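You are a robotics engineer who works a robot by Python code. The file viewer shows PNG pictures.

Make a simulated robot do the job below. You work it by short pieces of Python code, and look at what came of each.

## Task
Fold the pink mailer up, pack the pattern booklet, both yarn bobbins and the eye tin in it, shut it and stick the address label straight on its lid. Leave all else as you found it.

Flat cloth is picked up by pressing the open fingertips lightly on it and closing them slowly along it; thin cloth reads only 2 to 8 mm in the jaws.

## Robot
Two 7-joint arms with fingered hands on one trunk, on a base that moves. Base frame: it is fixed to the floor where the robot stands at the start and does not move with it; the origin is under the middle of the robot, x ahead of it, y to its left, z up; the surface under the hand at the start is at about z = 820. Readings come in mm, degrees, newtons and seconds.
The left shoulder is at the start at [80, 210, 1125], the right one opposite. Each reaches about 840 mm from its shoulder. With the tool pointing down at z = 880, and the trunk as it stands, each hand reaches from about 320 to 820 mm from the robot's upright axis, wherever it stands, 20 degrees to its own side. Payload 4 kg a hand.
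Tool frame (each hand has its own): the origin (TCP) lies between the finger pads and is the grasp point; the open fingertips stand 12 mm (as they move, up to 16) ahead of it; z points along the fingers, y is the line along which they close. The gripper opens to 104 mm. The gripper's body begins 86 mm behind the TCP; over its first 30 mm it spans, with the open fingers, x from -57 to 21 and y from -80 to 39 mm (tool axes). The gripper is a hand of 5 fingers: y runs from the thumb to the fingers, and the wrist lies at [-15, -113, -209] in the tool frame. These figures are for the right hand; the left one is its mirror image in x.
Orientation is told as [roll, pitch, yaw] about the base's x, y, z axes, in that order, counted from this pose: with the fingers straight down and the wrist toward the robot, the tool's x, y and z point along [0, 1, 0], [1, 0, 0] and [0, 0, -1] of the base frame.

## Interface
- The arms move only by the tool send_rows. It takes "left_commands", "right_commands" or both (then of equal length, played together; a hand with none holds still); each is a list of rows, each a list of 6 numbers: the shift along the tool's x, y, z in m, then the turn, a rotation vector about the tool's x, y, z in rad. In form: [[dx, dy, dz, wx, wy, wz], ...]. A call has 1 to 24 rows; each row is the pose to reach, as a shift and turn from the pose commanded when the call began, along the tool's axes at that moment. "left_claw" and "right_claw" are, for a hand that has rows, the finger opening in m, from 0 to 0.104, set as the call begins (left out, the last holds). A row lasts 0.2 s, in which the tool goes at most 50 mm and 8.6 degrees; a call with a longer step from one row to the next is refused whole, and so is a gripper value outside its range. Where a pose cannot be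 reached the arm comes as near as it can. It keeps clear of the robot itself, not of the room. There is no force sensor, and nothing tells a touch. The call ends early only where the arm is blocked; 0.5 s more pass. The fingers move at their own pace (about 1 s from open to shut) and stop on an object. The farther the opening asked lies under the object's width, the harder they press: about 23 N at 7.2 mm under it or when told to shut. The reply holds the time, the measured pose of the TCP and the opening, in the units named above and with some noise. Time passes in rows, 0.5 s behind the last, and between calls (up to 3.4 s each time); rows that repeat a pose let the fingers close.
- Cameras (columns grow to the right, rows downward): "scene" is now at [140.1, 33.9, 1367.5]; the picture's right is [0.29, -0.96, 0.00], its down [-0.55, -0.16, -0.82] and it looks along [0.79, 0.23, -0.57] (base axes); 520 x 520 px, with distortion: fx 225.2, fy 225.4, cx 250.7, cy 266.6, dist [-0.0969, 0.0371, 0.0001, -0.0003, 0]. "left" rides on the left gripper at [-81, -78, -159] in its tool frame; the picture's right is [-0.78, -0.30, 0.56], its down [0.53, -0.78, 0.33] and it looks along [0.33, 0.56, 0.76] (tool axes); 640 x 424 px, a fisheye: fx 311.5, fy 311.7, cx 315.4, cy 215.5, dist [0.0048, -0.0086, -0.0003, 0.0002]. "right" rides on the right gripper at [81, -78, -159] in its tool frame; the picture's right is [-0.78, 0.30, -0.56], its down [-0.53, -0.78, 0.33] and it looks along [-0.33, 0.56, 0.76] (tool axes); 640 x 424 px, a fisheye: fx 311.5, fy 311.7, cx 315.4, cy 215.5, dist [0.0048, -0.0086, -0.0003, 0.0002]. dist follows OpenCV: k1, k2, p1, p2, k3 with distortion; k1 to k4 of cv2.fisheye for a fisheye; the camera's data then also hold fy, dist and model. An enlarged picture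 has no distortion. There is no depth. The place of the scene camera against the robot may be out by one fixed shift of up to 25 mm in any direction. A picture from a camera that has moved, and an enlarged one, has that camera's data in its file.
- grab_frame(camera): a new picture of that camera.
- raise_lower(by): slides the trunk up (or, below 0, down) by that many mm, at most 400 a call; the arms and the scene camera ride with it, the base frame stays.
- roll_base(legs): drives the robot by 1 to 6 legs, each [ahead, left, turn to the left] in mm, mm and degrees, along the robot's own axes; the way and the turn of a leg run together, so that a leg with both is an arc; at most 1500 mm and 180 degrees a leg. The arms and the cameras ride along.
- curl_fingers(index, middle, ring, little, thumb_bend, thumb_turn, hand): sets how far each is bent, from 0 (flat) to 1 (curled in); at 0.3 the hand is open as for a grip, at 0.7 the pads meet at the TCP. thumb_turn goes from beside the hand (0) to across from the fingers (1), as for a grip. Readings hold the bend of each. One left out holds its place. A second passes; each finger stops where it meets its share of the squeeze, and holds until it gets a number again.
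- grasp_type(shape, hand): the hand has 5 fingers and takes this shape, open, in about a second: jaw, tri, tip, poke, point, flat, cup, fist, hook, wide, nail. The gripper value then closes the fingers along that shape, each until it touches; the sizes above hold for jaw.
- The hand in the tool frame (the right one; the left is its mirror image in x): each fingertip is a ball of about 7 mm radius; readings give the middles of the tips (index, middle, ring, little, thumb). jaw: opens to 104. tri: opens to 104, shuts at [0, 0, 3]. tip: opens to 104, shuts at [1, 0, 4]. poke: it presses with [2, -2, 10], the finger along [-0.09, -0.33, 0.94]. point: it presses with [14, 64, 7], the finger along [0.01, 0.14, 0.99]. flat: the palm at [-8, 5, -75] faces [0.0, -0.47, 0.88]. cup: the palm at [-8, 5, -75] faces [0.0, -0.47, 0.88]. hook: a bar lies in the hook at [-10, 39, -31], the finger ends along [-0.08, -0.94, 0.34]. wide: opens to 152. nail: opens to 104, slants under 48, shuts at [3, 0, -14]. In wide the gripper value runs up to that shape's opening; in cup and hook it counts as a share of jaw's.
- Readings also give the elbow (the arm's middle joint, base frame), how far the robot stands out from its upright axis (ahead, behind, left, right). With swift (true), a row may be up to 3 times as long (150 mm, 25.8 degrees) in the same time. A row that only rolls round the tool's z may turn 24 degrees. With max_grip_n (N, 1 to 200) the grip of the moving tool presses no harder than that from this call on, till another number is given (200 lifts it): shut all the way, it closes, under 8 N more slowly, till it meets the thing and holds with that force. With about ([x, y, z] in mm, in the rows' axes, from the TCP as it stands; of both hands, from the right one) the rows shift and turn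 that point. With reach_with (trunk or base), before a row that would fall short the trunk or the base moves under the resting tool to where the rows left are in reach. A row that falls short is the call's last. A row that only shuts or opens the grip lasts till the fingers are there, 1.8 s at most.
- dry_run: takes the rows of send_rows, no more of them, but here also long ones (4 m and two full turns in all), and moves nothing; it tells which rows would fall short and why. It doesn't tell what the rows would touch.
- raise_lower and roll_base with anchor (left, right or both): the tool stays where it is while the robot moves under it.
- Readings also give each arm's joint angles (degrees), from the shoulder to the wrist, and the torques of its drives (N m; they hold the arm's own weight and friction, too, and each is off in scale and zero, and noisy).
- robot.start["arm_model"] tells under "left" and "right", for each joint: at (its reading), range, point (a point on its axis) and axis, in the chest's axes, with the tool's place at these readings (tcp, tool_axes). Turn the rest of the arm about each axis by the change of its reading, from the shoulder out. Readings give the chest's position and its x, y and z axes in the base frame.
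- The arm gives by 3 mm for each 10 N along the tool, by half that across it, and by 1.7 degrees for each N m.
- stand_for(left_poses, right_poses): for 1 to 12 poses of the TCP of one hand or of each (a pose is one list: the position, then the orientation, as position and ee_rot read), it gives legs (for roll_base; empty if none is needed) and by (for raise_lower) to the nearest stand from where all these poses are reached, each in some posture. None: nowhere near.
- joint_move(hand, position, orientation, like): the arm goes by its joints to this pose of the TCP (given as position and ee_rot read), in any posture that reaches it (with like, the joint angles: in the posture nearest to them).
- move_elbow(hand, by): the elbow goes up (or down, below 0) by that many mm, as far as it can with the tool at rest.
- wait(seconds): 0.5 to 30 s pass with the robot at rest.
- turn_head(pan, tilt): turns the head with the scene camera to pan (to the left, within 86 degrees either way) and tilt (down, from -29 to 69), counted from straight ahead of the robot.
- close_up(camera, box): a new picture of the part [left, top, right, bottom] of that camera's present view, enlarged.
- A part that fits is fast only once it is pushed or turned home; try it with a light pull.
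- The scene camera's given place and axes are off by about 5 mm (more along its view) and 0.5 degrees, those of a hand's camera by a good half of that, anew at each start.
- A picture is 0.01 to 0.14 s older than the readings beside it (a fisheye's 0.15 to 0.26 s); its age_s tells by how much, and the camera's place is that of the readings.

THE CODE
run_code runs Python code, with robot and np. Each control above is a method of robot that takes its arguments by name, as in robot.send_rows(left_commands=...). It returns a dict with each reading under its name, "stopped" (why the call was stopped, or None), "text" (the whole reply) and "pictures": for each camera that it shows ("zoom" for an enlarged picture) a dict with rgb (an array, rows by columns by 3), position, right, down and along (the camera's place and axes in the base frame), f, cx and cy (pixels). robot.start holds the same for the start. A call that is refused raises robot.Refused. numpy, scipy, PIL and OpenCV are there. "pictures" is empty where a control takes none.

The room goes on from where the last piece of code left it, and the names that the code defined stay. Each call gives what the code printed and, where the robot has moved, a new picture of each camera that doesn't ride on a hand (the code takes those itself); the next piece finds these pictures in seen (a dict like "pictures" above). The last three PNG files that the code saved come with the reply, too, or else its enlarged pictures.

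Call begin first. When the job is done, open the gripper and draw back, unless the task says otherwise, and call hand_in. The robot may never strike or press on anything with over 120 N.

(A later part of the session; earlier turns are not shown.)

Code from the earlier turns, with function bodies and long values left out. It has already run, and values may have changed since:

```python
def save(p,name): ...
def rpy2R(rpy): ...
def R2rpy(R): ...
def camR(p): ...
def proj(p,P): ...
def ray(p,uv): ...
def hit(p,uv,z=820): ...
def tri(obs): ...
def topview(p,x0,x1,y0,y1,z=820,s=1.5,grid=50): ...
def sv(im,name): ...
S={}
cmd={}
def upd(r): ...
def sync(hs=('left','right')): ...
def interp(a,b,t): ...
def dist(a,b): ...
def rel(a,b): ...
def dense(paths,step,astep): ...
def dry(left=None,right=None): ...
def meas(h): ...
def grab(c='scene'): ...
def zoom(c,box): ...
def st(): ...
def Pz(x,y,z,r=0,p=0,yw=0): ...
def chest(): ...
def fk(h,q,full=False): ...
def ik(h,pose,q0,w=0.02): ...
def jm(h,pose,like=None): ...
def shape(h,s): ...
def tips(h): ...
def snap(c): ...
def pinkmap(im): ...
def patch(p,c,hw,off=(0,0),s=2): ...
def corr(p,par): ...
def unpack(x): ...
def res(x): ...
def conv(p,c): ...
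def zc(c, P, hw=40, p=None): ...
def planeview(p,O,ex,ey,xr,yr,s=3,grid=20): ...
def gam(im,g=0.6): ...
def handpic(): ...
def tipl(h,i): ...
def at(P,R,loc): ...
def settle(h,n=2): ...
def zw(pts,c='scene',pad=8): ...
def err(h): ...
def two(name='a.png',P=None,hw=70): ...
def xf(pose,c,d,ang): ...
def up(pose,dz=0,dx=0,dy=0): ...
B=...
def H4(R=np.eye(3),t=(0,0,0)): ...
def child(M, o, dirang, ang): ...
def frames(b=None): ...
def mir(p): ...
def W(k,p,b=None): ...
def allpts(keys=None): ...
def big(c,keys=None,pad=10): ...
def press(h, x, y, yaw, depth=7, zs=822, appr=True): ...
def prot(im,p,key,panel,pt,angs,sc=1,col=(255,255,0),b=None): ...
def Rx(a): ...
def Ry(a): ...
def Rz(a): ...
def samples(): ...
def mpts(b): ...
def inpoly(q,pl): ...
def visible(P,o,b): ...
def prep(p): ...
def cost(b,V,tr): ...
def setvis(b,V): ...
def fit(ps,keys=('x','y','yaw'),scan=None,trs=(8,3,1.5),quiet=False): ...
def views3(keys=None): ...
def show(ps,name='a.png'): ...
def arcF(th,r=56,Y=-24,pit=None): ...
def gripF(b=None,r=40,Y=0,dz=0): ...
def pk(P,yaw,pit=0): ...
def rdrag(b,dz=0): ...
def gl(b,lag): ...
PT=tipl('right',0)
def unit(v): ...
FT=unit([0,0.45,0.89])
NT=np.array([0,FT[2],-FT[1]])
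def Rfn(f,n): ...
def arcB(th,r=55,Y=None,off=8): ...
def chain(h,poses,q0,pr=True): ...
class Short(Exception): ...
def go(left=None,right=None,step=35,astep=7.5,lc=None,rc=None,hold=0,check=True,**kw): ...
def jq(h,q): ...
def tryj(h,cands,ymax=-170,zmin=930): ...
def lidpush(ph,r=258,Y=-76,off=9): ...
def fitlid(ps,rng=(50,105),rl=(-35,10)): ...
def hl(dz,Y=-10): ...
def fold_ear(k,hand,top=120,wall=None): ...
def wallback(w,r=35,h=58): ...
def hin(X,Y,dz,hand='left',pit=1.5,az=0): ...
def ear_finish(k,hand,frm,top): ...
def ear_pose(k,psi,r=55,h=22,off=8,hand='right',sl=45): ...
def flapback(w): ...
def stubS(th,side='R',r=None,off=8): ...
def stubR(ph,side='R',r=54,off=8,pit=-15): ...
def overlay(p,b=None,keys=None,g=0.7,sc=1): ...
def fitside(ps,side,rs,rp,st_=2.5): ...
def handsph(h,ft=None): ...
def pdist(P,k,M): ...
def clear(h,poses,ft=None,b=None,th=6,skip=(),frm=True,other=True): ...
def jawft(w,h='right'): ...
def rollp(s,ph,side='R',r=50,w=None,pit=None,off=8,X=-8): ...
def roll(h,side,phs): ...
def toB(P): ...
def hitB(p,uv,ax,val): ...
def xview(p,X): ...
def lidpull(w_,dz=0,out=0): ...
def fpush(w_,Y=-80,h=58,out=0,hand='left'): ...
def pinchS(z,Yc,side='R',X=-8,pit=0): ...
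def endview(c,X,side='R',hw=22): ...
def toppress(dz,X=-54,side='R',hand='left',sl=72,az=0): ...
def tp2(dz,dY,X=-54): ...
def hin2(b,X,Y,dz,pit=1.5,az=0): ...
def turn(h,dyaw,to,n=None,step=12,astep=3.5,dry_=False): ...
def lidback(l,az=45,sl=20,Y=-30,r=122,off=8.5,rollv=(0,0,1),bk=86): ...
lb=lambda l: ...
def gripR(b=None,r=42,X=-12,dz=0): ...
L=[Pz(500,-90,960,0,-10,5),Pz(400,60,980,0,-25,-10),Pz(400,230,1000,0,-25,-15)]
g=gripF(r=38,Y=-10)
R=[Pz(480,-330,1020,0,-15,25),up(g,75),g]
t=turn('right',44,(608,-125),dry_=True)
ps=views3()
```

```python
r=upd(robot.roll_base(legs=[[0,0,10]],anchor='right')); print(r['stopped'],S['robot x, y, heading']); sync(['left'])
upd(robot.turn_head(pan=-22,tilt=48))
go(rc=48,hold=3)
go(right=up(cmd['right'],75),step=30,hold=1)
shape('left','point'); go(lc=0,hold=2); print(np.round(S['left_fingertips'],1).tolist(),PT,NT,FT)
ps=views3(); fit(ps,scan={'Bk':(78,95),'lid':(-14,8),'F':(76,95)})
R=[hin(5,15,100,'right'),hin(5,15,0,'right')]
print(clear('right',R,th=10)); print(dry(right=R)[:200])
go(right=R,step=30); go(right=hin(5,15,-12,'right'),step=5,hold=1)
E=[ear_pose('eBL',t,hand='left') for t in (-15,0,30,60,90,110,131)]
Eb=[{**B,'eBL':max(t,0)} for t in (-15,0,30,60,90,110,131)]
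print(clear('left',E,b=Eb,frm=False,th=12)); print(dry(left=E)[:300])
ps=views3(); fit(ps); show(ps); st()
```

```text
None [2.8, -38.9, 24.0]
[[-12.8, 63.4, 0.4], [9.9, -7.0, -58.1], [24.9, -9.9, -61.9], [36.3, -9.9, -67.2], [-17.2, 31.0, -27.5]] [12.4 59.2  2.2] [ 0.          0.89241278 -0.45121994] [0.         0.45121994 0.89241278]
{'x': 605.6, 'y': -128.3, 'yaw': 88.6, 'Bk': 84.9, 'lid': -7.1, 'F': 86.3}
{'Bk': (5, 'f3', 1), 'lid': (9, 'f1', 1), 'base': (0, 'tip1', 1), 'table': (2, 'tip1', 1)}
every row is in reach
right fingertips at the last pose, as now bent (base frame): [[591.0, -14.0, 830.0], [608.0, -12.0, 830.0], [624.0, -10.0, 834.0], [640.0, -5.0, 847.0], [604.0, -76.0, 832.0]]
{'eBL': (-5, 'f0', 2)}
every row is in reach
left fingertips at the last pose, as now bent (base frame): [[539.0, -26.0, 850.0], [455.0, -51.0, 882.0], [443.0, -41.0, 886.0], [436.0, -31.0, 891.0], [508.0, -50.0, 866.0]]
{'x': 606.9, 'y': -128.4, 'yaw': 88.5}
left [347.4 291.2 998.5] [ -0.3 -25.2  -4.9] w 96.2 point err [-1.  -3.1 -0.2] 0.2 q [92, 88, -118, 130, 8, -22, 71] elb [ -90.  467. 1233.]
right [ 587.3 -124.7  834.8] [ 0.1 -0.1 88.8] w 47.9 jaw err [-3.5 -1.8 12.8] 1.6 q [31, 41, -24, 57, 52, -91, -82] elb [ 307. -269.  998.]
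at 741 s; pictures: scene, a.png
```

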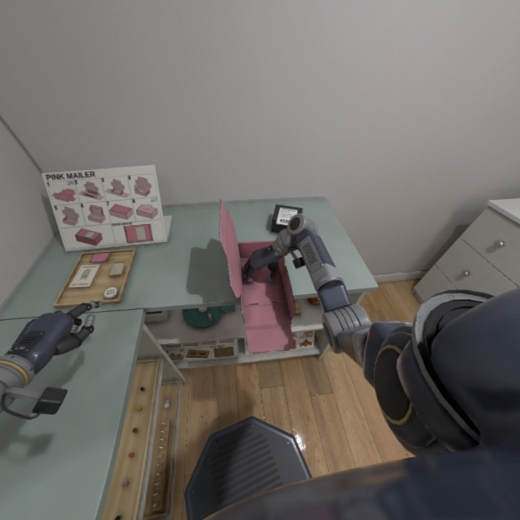

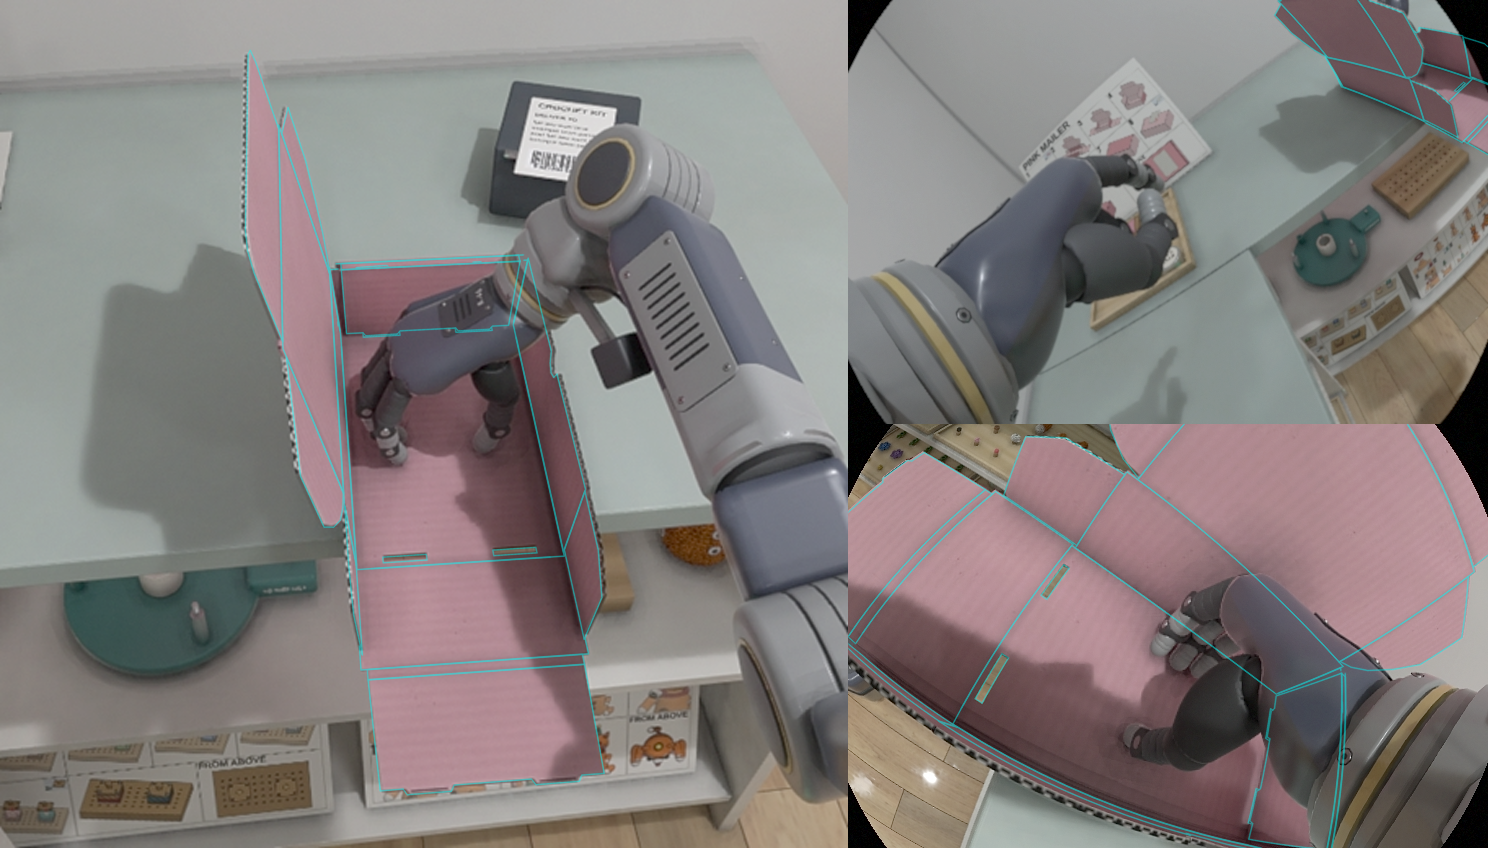

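```python
e0=ear_pose('eBL',-18,hand='left')
A=[Pz(330,120,960,0,-20,-15),up(e0,25,-45,25),e0]
print(clear('left',A,th=10)); 
go(left=A,step=40,hold=1)
go(left=[ear_pose('eBL',t,hand='left') for t in np.arange(-6,91,8)],step=9,hold=1)
B['eBL']=90; ps=views3(); fit(ps,scan={'eBL':(70,110),'Bk':(78,95)}); show(ps); st()
```

```text
{}
{'x': 606.7, 'y': -128.3, 'yaw': 88.6, 'eBL': 96.8, 'Bk': 84.9}
left [ 430.4 -105.8  833.8] [ -0.3 -18.4   9.1] w 0.0 point err [-0.6 -2.3  2.3] 0.4 q [-26, 36, -71, 74, -21, -84, 89] elb [193. 174. 988.]
right [ 589.  -125.6  834.6] [-0.1 -0.1 88.7] w 48.4 jaw err [-1.8 -2.7 12.6] 1.6 q [31, 41, -26, 57, 53, -90, -81] elb [ 306. -275.  997.]
at 750 s; pictures: scene, a.png
```

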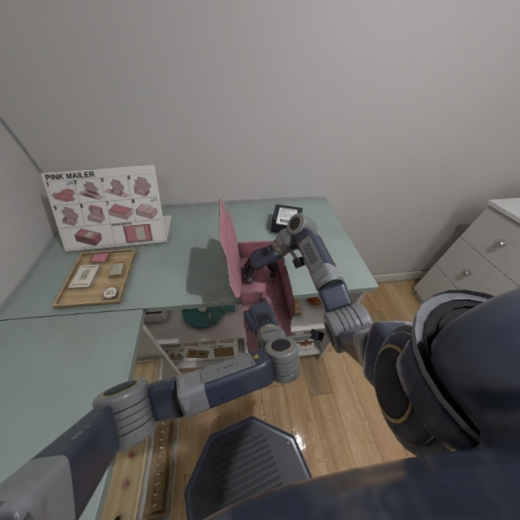

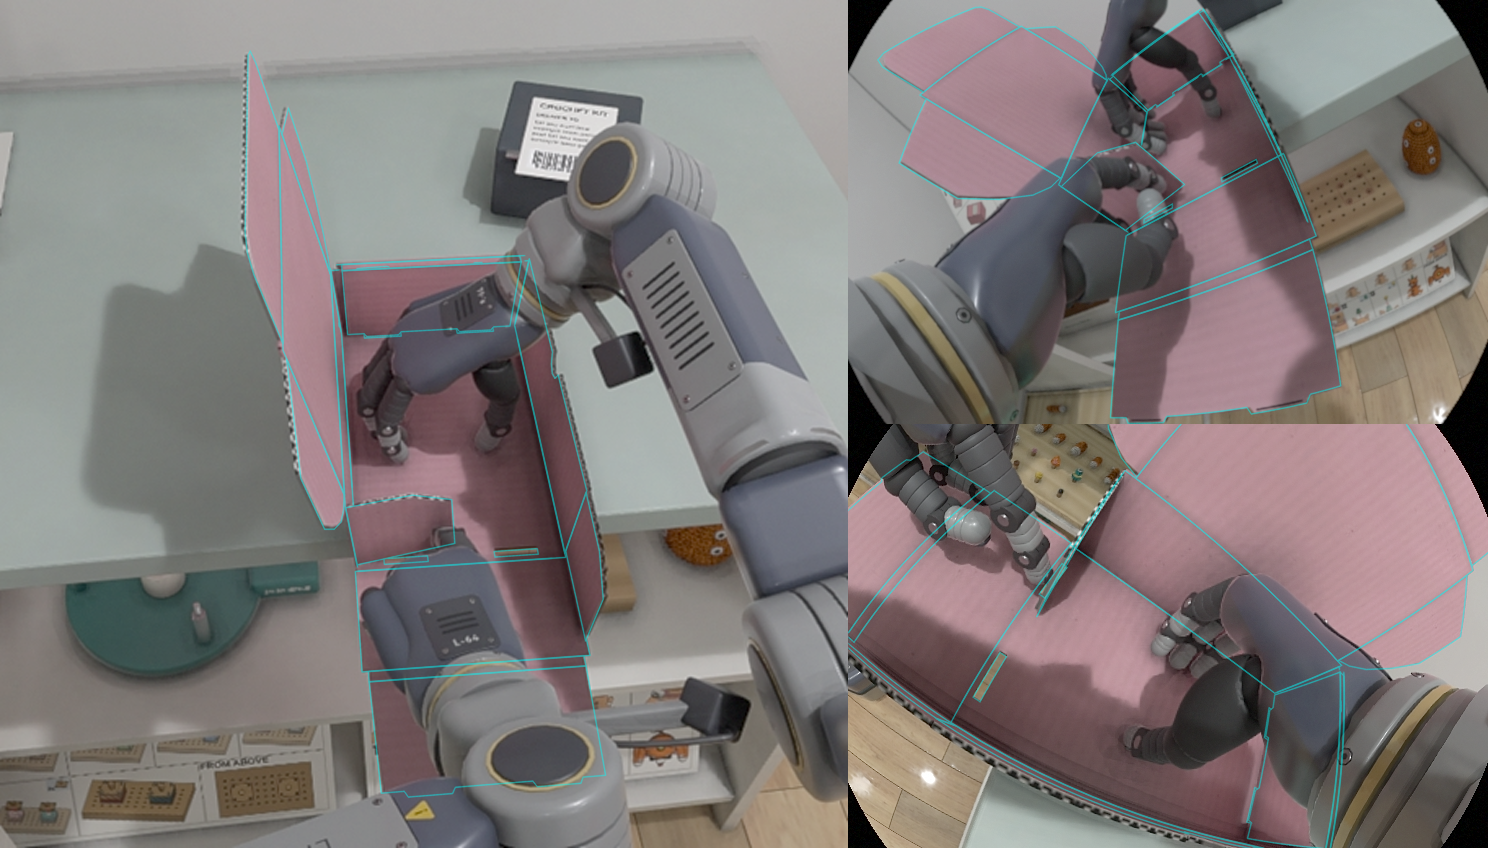

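```python
ear_finish('eBL','left',90,128); st()
```

```text
{'x': 607.1, 'y': -128.6, 'yaw': 88.7, 'Bk': 84.8, 'eBL': 132.3}
{'x': 607.5, 'y': -128.0, 'yaw': 88.6, 'eBL': 93.5, 'Bk': 84.9}
left [359.5 -80.2 842.5] [  0.2 -18.3  -2.3] w 0.0 point err [-0.4 -2.5  0.2] 0.3 q [-4, 23, -87, 95, -30, -81, 77] elb [134. 232. 960.]
right [ 589.2 -124.8  834.2] [ 0.1  0.2 88.6] w 47.9 jaw err [-1.6 -1.9 12.2] 1.3 q [31, 41, -26, 57, 53, -90, -81] elb [ 306. -273.  997.]
at 757 s; pictures: scene, b.png, a.png
```

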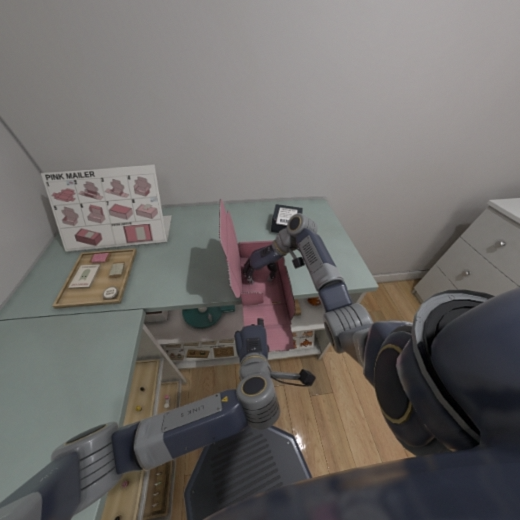

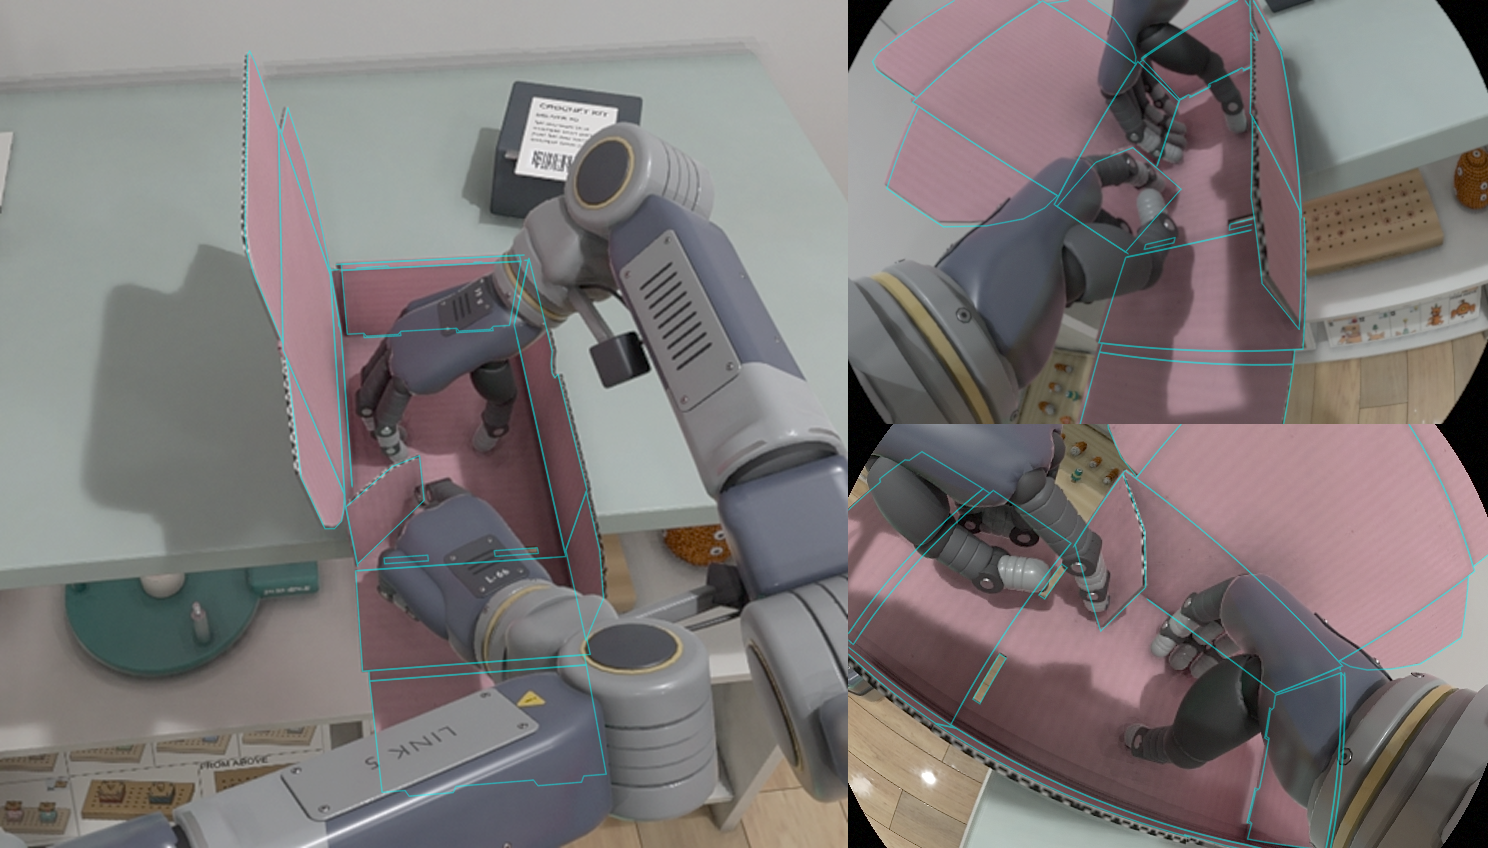

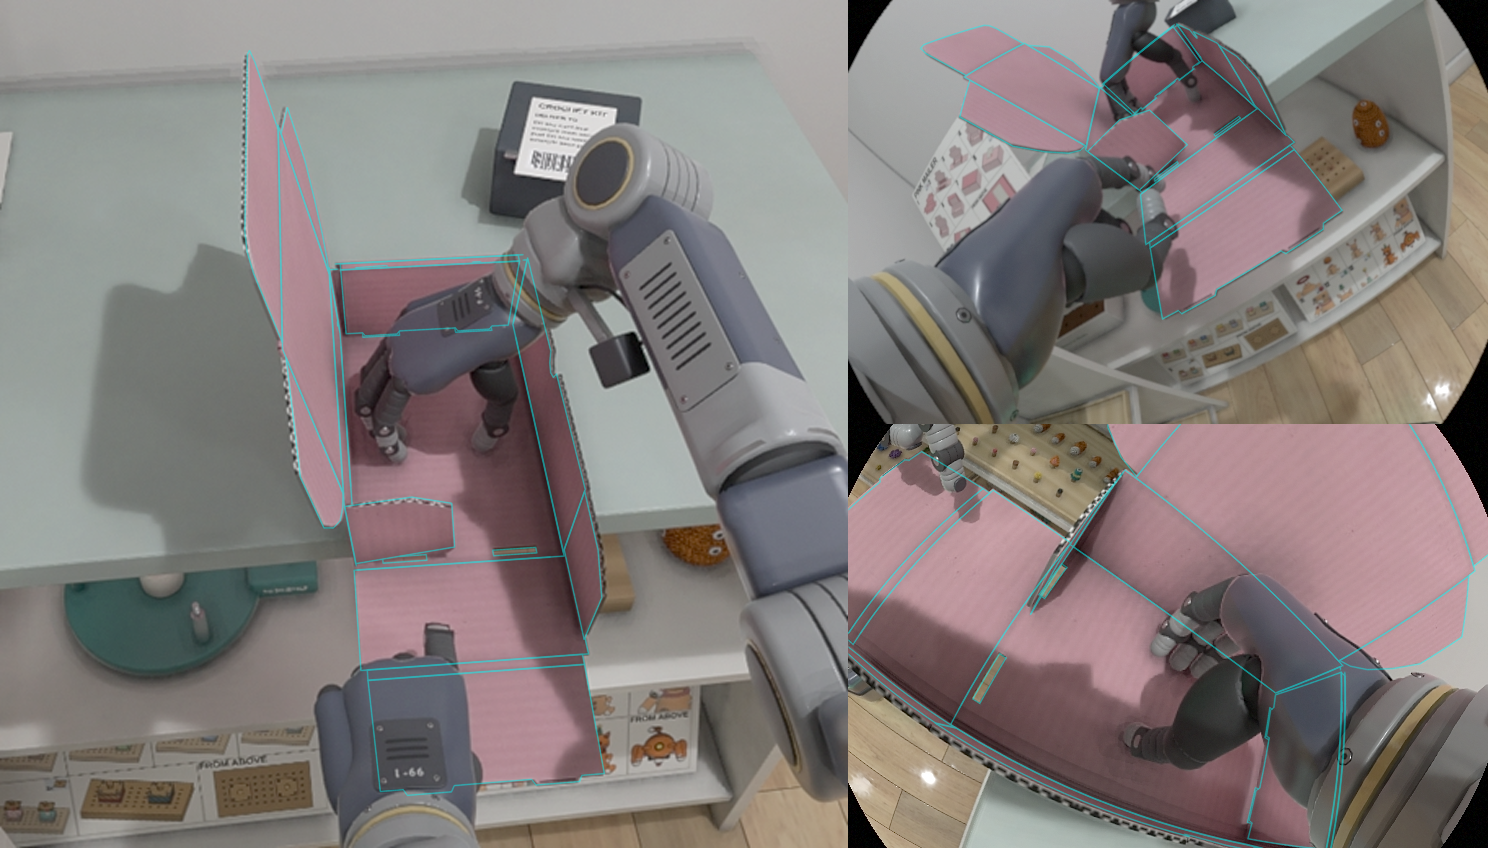

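```python
r=upd(robot.move_elbow(hand='right',by=110)); st()
ts=(-16,0,30,60,90,110,128)
E=[ear_pose('eFL',t,hand='left') for t in ts]; Eb=[{**B,'eFL':max(t,0)} for t in ts]
print(clear('left',E,b=Eb,frm=False,th=12))
e0=E[0]
A=[up(cmd['left'],15,-40,0),up(e0,20,-70,10),e0]
print(clear('left',A,th=12)); print(dry(left=A+E[1:])[:400])
```

```text
left [359.6 -80.6 842.4] [  0.3 -18.3  -2.3] w 0.0 point err [-0.4 -2.9  0.1] 0.4 q [-4, 23, -87, 95, -30, -81, 77] elb [130. 231. 959.]
right [ 589.1 -125.1  834. ] [ 0.   0.  88.4] w 49.0 jaw err [-1.6 -2.2 12. ] 1.5 q [50, 64, -89, 58, 104, -63, -75] elb [ 347. -388. 1103.]
{'eFL': (-4, 'f0', 3), 'eBL': (9, 'f1', 6)}
{'eFL': (10, 'f0', 2)}
every row is in reach
left fingertips at the last pose, as now bent (base frame): [[544.0, -80.0, 849.0], [460.0, -54.0, 882.0], [456.0, -39.0, 885.0], [455.0, -27.0, 890.0], [505.0, -82.0, 865.0]]
at 759 s; pictures: scene
```

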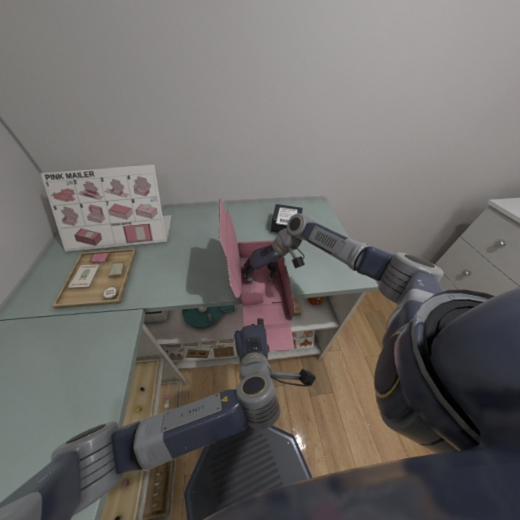

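```python
go(left=A,step=30,hold=1)
go(left=[ear_pose('eFL',t,hand='left') for t in np.arange(-6,91,8)],step=9,hold=1)
B['eFL']=90; ps=views3(); fit(ps,scan={'eFL':(70,110),'F':(78,95),'eBL':(80,104)}); show(ps); st()
```

```text
{'x': 607.6, 'y': -128.4, 'yaw': 88.7, 'eFL': 89.1, 'F': 86.7, 'eBL': 95.4}
left [ 433.7 -130.6  830. ] [  0.2 -18.3  -1.5] w 95.9 point err [ 1.5 -1.4 -0.1] 0.2 q [-25, 35, -69, 74, -22, -74, 81] elb [188. 183. 982.]
right [ 590.4 -124.5  835.6] [-0.   0.1 88.5] w 46.9 jaw err [-0.3 -1.6 13.6] 1.4 q [50, 64, -89, 58, 104, -63, -75] elb [ 344. -383. 1102.]
at 766 s; pictures: scene, a.png
```

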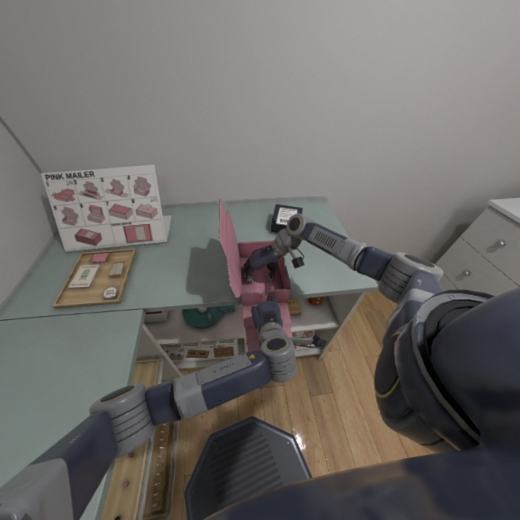

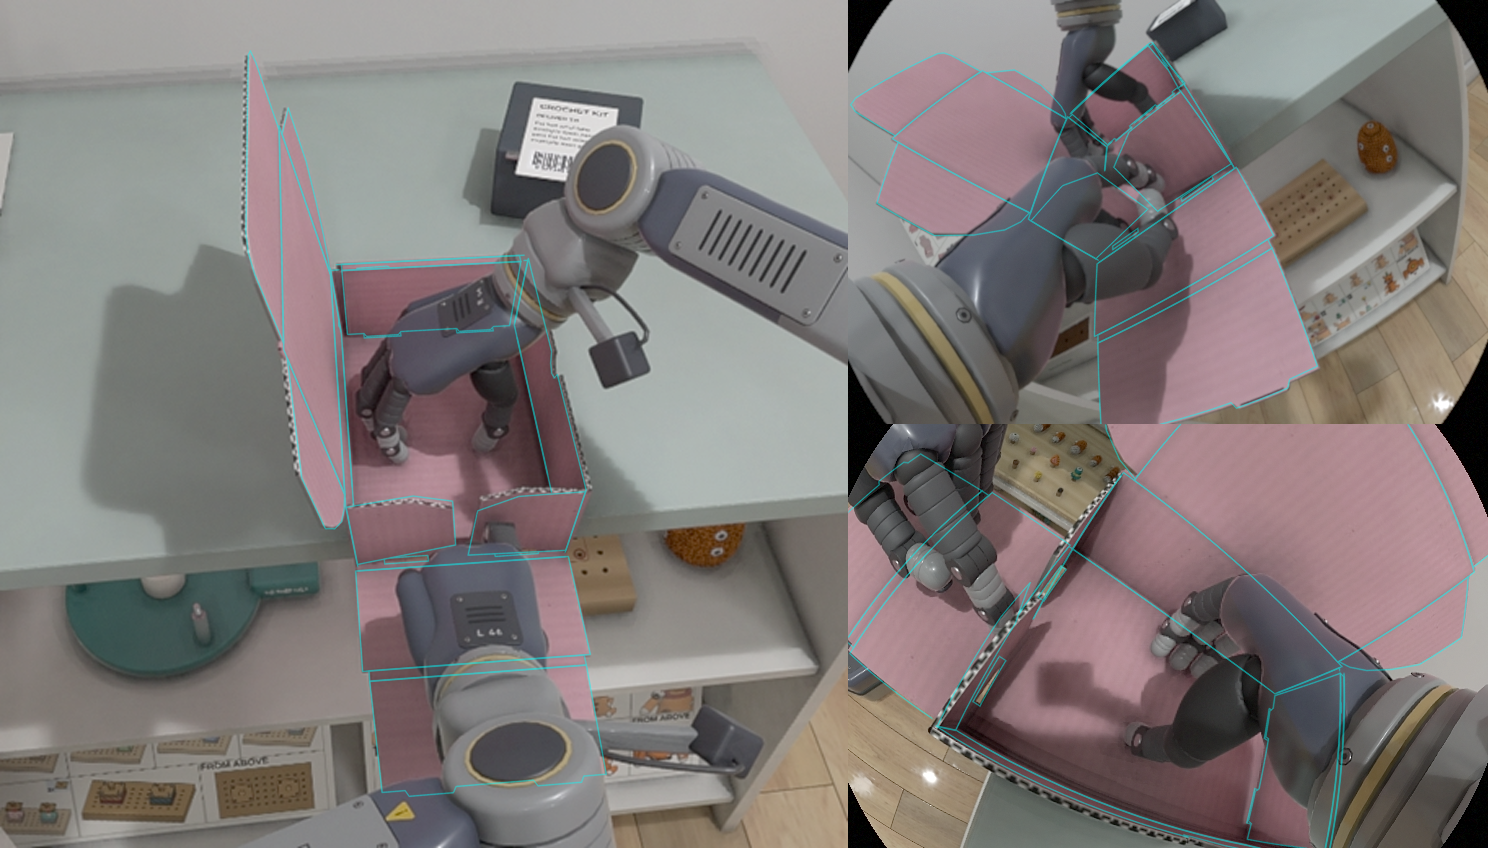

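```python
ear_finish('eFL','left',90,127); ps=views3(); fit(ps,scan={'eBL':(80,110),'eFL':(70,105)}); st()
```

```text
{'x': 606.9, 'y': -128.4, 'yaw': 88.7, 'F': 86.8, 'eFL': 135.2}
{'x': 607.0, 'y': -128.3, 'yaw': 88.7, 'eFL': 88.3, 'F': 85.3}
{'x': 607.0, 'y': -128.4, 'yaw': 88.7, 'eBL': 93.5, 'eFL': 88.6}
left [ 359.9 -148.1  842. ] [ -0.3 -18.3   5.5] w 0.2 point err [ 2.8 -0.3  1. ] 0.3 q [-36, 33, -68, 78, -25, -92, 90] elb [175. 149. 979.]
right [ 589.7 -124.   833.3] [ 0.1  0.1 88.5] w 44.4 jaw err [-1.1 -1.1 11.3] 1.4 q [50, 64, -89, 57, 104, -63, -75] elb [ 346. -383. 1103.]
at 772 s; pictures: scene, b.png, a.png
```

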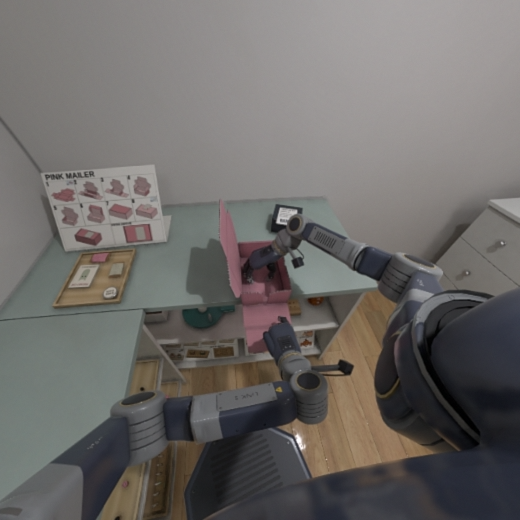

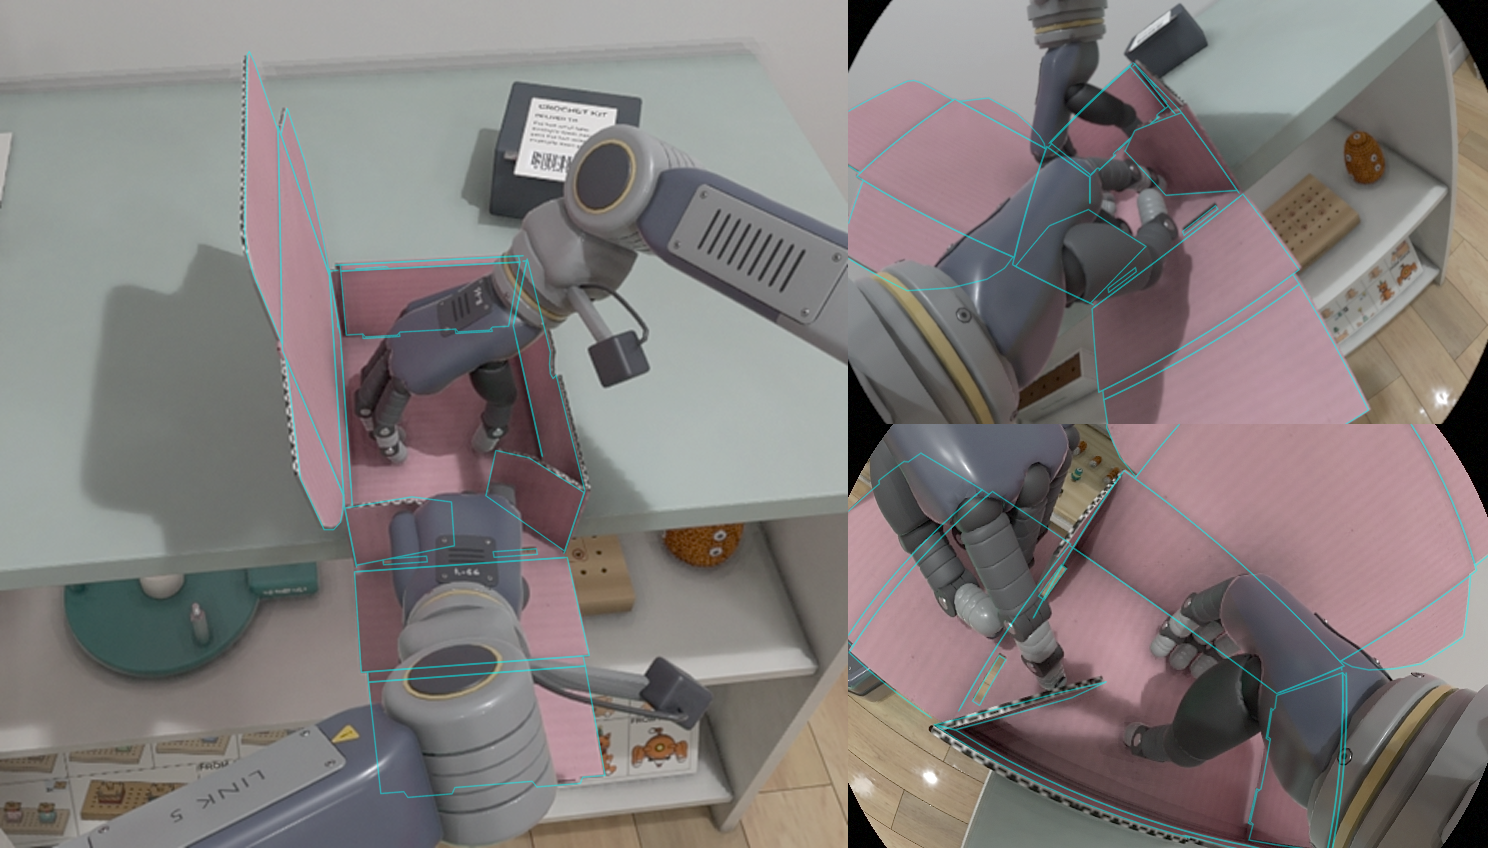

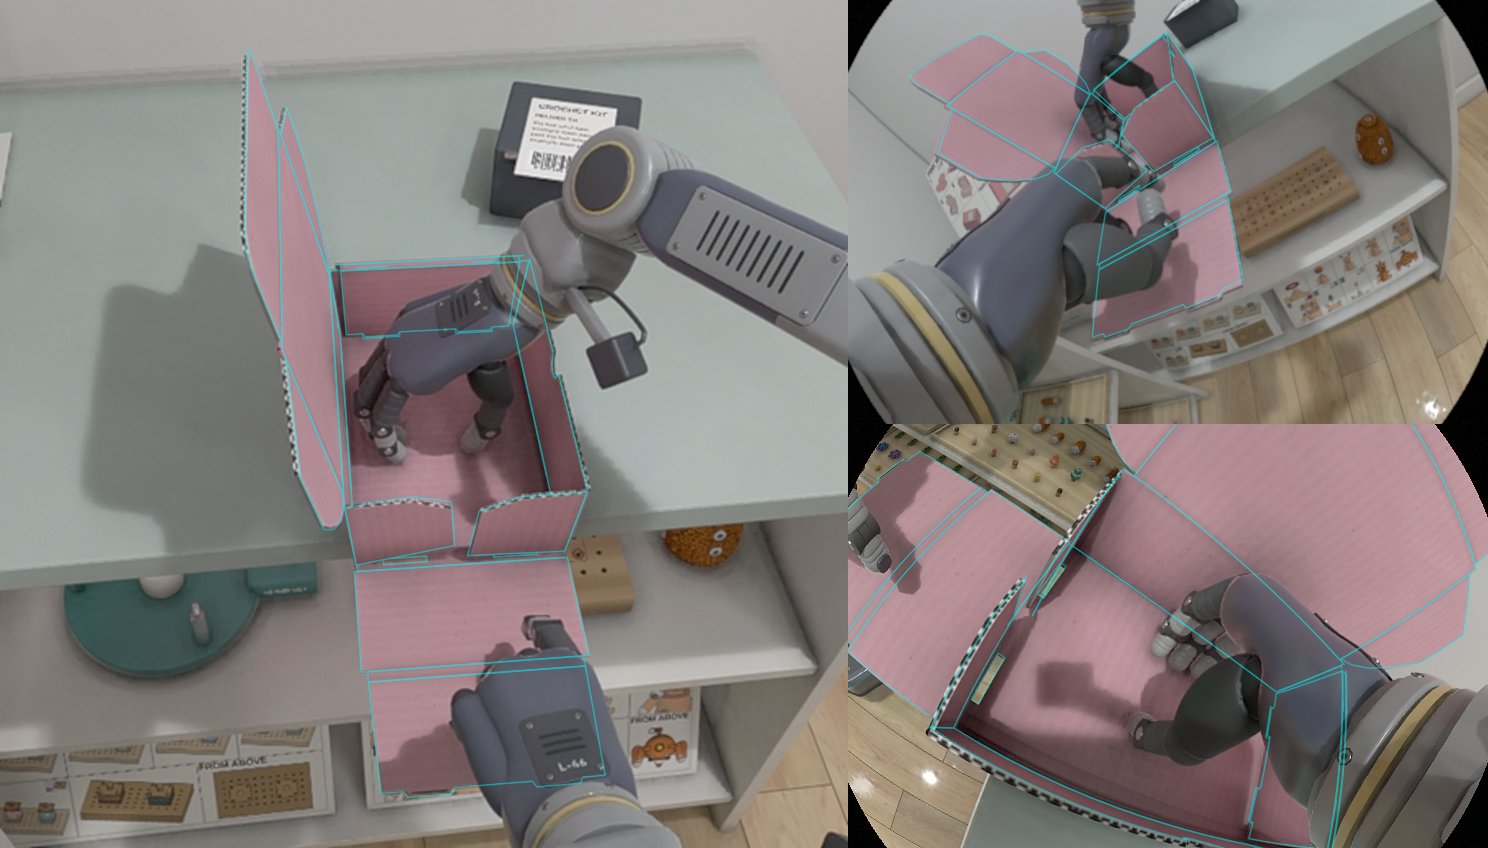

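```python
go(right=[hin(5,15,10,'right'),hin(-3,-32,10,'right')],rc=52,step=15)
go(right=hin(-3,-32,-12,'right'),step=6,hold=1)
PL=np.array(S['left_fingertips'][0]); print(PL,np.round(err('right'),1))
def fing(P,azb,sl,h='left',n=(0,0,1)):
    # azb: heading of finger in box frame (deg from +X)
    s_=np.radians(sl); f=Rz(B['yaw']+azb)@np.array([np.cos(s_),0,-np.sin(s_)])
    return at(P,Rfn(f,n),PL if h=='left' else PT)
def wF(w,out=0): b={**B,'F':w}; return fing(W('F',(55,-98,-9-out),b),-50,30),b
def wB(w,out=0): b={**B,'Bk':w}; return fing(W('Bk',(50,98,-9-out),b),-128,15),b
def eP(t,dz=0): b={**B,'eBL':t}; return up(fing(W('eBL',(50,-55,9),b),-90,78),dz),b
for nm,P in (('F',[wF(85,12),wF(85),wF(94)]),('B',[wB(85,12),wB(85),wB(94)]),('e',[eP(105,30),eP(105),eP(78)])):
    print(nm,clear('left',[p[0] for p in P],b=[p[1] for p in P],frm=False,th=12),dry(left=[p[0] for p in P])[:200].split('\n')[0])
```

```text
[-14.4  62.7  -0.5] [-0.9 -5.5 11.6]
F {'F': (1, 'tip0', 2), 'eFL': (6, 'tip0', 1)} left hand would fall short: row 1, 2, 3 (row 1: joint 4 at its end (1 is at the shoulder); short by 44.0 mm and 11.0 degrees; no clear posture reaches the last pose from here; it does with the base 71
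B {'Bk': (1, 'tip0', 2), 'eBL': (6, 'tip0', 1), 'lid': (6, 'f0', 1), 'dL': (6, 'f0', 1)} every row is in reach
e {'lid': (-2, 'palm', 1), 'dL': (-9, 'f3', 1), 'eBL': (1, 'tip0', 1)} every row is in reach
at 775 s; pictures: scene
```

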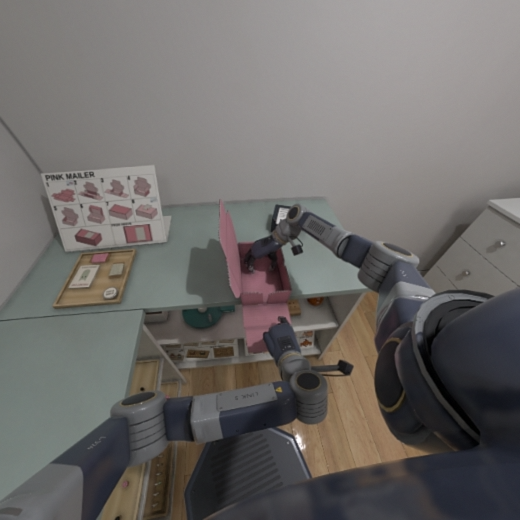

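```python
def chk(nm,P,h='left',th=12,frm=False,**k):
    print(nm,clear(h,[p[0] for p in P],b=[p[1] for p in P],frm=frm,th=th,**k),dry(**{h:[p[0] for p in P]})[:150].split('\n')[0])
for az in (-78,-70,-62):
    def wF(w,out=0): b={**B,'F':w}; return fing(W('F',(56,-100,-9-out),b),az,40),b
    chk('F%d'%az,[wF(85,12),wF(85),wF(94)])
for az,sl in ((-70,65),(-60,65),(-70,55),(-80,60)):
    def eP(t,dz=0): b={**B,'eBL':t}; return up(fing(W('eBL',(58,-50,10),b),az,sl),dz),b
    chk('e%d %d'%(az,sl),[eP(105,30),eP(105),eP(78)])
```

```text
F-78 {'F': (0, 'tip0', 1), 'eFL': (4, 'tip0', 1)} every row is in reach
F-70 {'F': (0, 'tip0', 1), 'eFL': (4, 'tip0', 1)} every row is in reach
F-62 {'F': (0, 'tip0', 1), 'eFL': (5, 'tip0', 1)} left hand would fall short: row 1 (row 1: joint 4 at its end (1 is at the shoulder); short by 5.0 mm and 1.0 degrees; another posture of the arm reach
e-70 65 {'eBL': (2, 'tip0', 2)} every row is in reach
e-60 65 {'eBL': (2, 'tip0', 2)} every row is in reach
e-70 55 {'eBL': (2, 'tip0', 2)} every row is in reach
e-80 60 {'dL': (4, 'palm', 1), 'eBL': (2, 'tip0', 2)} every row is in reach
at 775 s; pictures: scene
```

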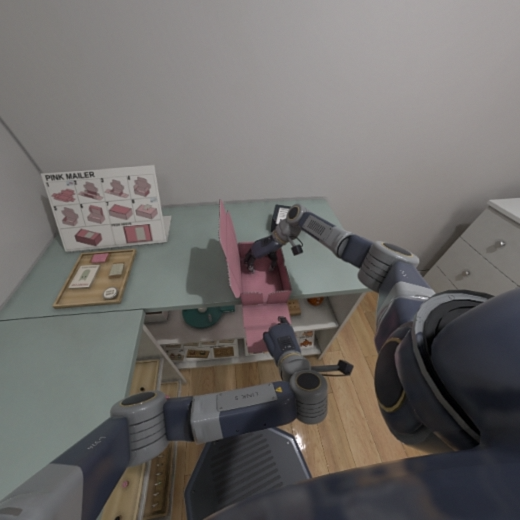

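```python
def wF(w,out=0): b={**B,'F':w}; return fing(W('F',(56,-100,-9-out),b),-74,40),b
def eP(t,dz=0): b={**B,'eBL':t}; return up(fing(W('eBL',(56,-50,10),b),-70,62),dz),b
f0=wF(85,12)[0]
P=[up(f0,10,-60,0),f0]; print(clear('left',P,th=8)); go(left=P,step=30)
go(left=[wF(85)[0],wF(96)[0]],step=4,hold=1)
ps=views3(); fit(ps,scan={'F':(80,100)})
go(left=[f0,up(f0,45,-30,0)],step=20)
P=[up(eP(105,45)[0],0,-20,0),eP(105,30)[0],eP(105)[0]]; print(clear('left',P,th=8)); go(left=P,step=25)
go(left=eP(78)[0],step=5,hold=1)
ps=views3(); fit(ps,scan={'F':(80,100),'eBL':(70,100)})
go(left=[eP(102)[0],eP(102,35)[0]],step=15)
b0_=wB(85,12)[0]
P=[up(cmd['left'],0,-110,0),up(b0_,25,-90,40),up(b0_,0,-25,15),b0_]; print(clear('left',P,th=8)); 
ps=views3(); fit(ps,scan={'F':(80,100),'eBL':(70,100)}); show(ps)
```

```text
{}
{'x': 606.7, 'y': -127.7, 'yaw': 88.4, 'F': 89.8}
{}
{'x': 607.3, 'y': -128.6, 'yaw': 88.5, 'F': 91.6, 'eBL': 79.6}
{}
{'x': 606.6, 'y': -128.6, 'yaw': 88.5, 'F': 89.7, 'eBL': 81.8}
at 786 s; pictures: scene, a.png
```

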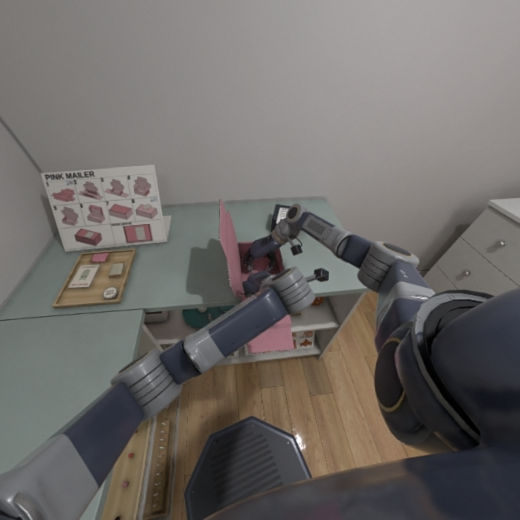

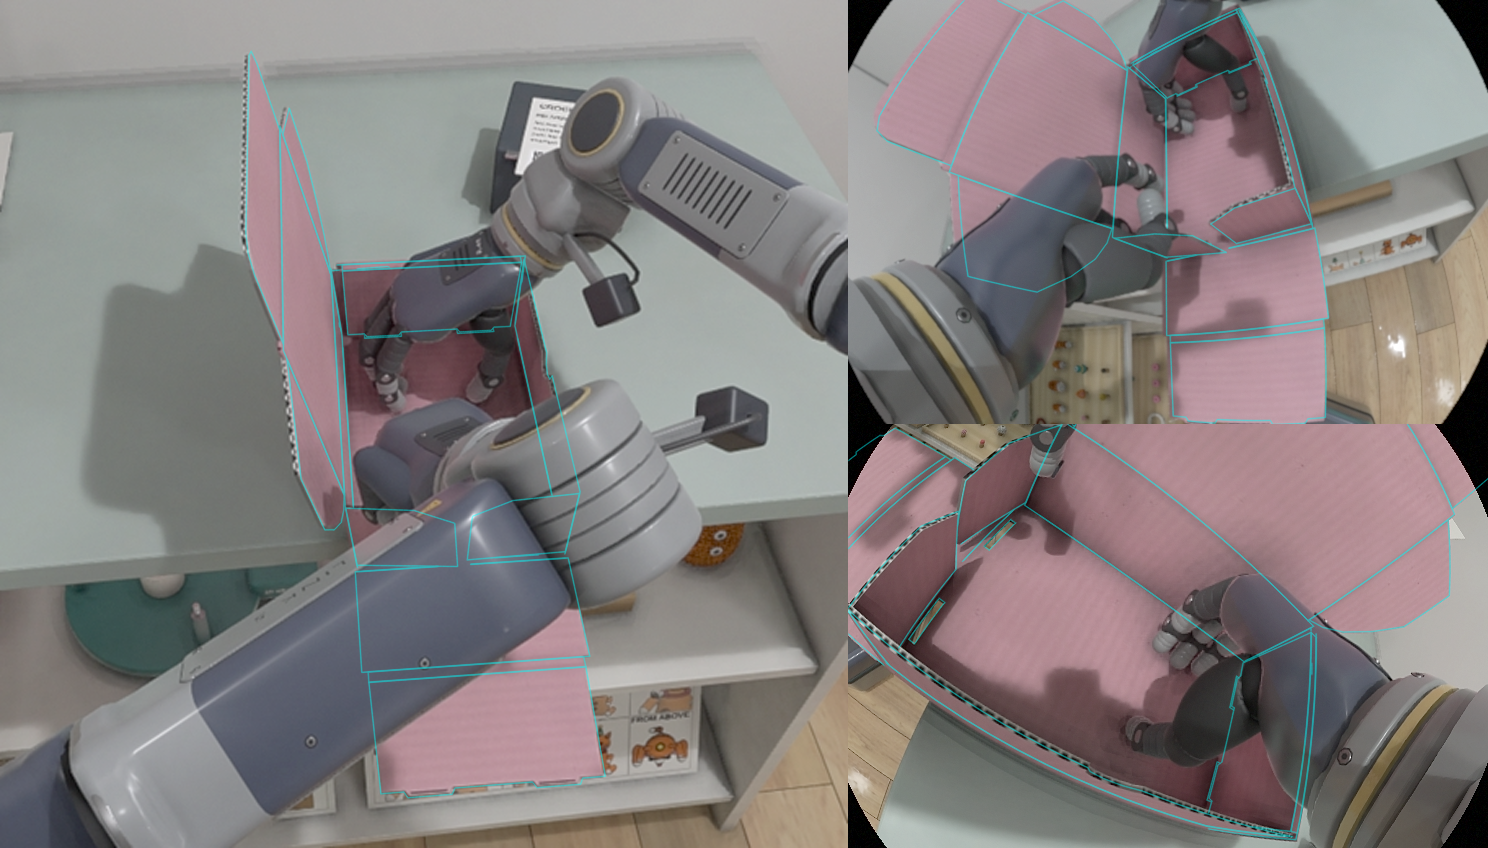

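```python
go(left=P,step=35,hold=1)
go(left=[wB(85)[0],wB(95)[0]],step=4,hold=1)
ps=views3(); fit(ps,scan={'Bk':(80,100),'lid':(-14,4)})
P=[b0_,up(b0_,0,-25,15),up(b0_,25,-110,30)]
go(left=P,step=25,hold=1)
ps=views3(); fit(ps,scan={'Bk':(80,100),'lid':(-14,4),'F':(80,100),'eBL':(70,100),'eFL':(70,100)}); show(ps); st()
```

```text
{'x': 607.7, 'y': -129.0, 'yaw': 88.4, 'Bk': 91.2, 'lid': -7.8}
{'x': 607.3, 'y': -129.1, 'yaw': 88.5, 'Bk': 91.1, 'lid': -7.2, 'F': 89.6, 'eBL': 81.7, 'eFL': 89.1}
left [377.9  36.6 845.1] [ -0.  -48.4 -39.3] w 96.2 point err [-1.2 -1.5 -1.8] 0.3 q [-62, -22, 30, 93, 122, -27, -116] elb [-75. 273. 962.]
right [ 638.  -131.3  834.7] [ 0.1  0.  88.3] w 48.0 jaw err [-0.8  0.9 12.7] 1.5 q [40, 66, -84, 39, 108, -68, -85] elb [ 378. -346. 1112.]
at 795 s; pictures: scene, a.png
```

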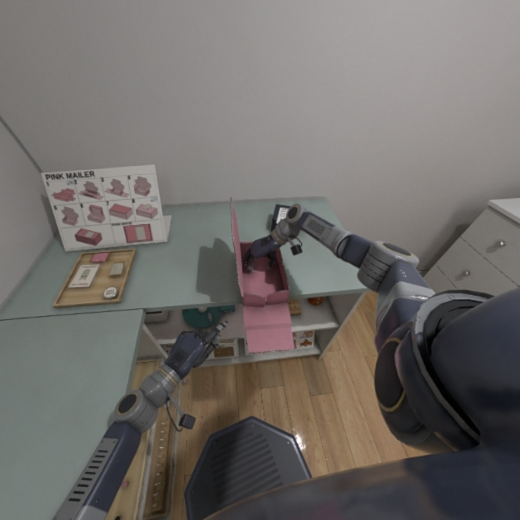

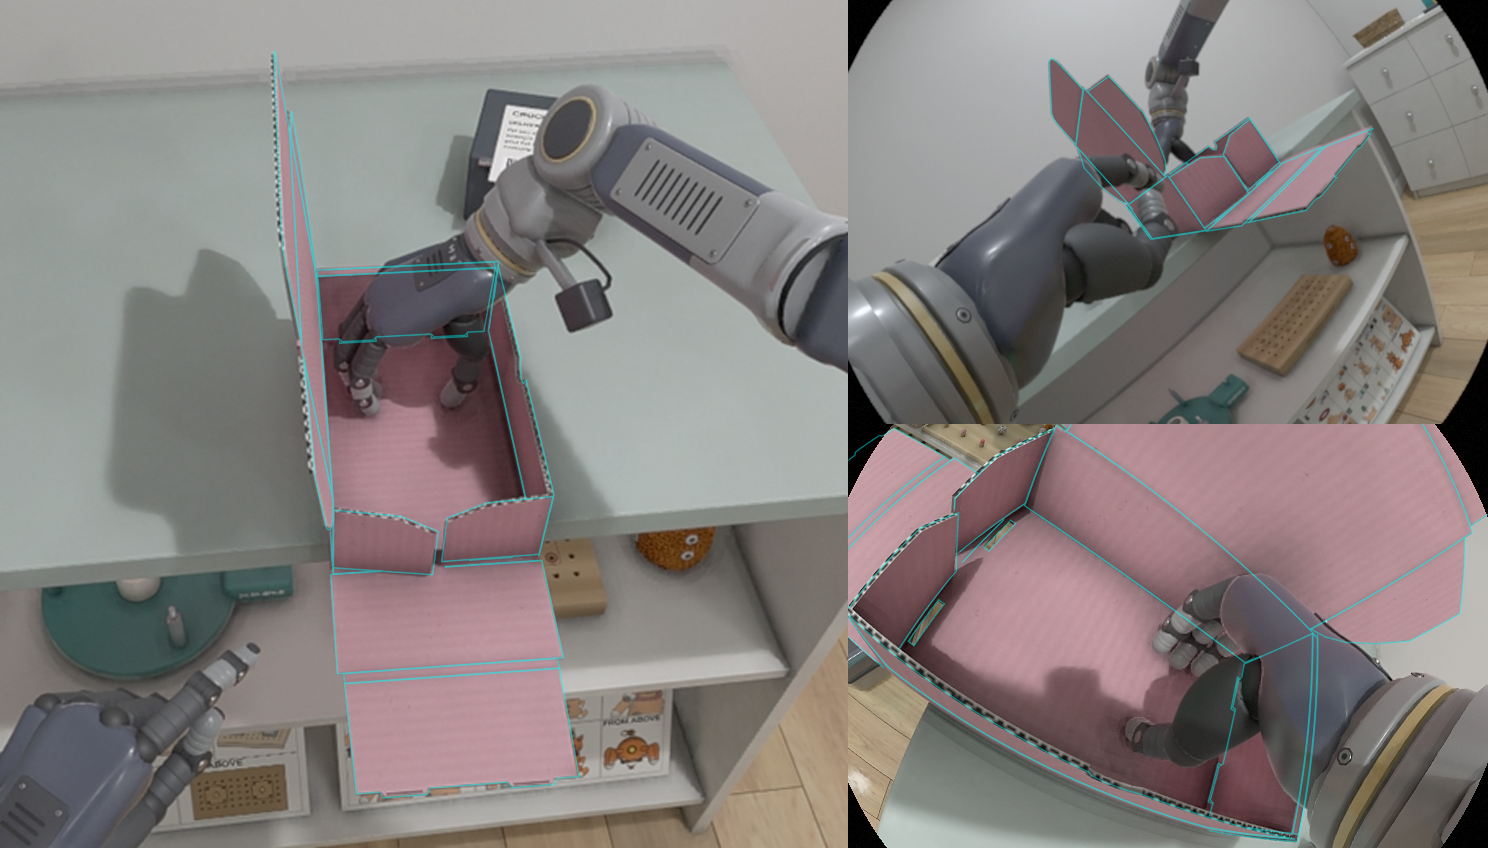

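```python
P=[up(ear_pose('eBL',60,hand='left'),15,-70,20),ear_pose('eBL',62,hand='left')]
print(clear('left',P,th=8)); print(dry(left=P+[ear_pose('eBL',87,hand='left')])[:300])
go(left=P,step=30)
go(left=[ear_pose('eBL',t,hand='left') for t in (72,80,87)],step=5,hold=1)
ps=views3(); fit(ps,scan={'eBL':(76,104)})
go(left=[ear_pose('eBL',70,hand='left'),up(ear_pose('eBL',62,hand='left'),15,-50,0)],step=20,hold=1)
ps=views3(); fit(ps,scan={'Bk':(80,100),'eBL':(76,104)}); show(ps); st()
```

```text
{}
every row is in reach
left fingertips at the last pose, as now bent (base frame): [[501.0, -44.0, 845.0], [414.0, -44.0, 877.0], [405.0, -31.0, 881.0], [401.0, -19.0, 886.0], [465.0, -57.0, 861.0]]
{'x': 607.0, 'y': -129.2, 'yaw': 88.5, 'eBL': 93.4}
{'x': 607.0, 'y': -128.7, 'yaw': 88.6, 'Bk': 91.2, 'eBL': 92.5}
left [357.7 -88.7 838.6] [  0.1 -18.3  -1. ] w 96.2 point err [-0.1 -2.8 -2.1] 0.2 q [-88, 7, 17, 93, 132, 68, -120] elb [ 20. 170. 935.]
right [ 638.1 -131.5  834.7] [ 0.1  0.1 88.3] w 48.3 jaw err [-0.8  0.7 12.7] 1.5 q [40, 66, -84, 39, 108, -68, -85] elb [ 376. -346. 1112.]
at 801 s; pictures: scene, a.png
```

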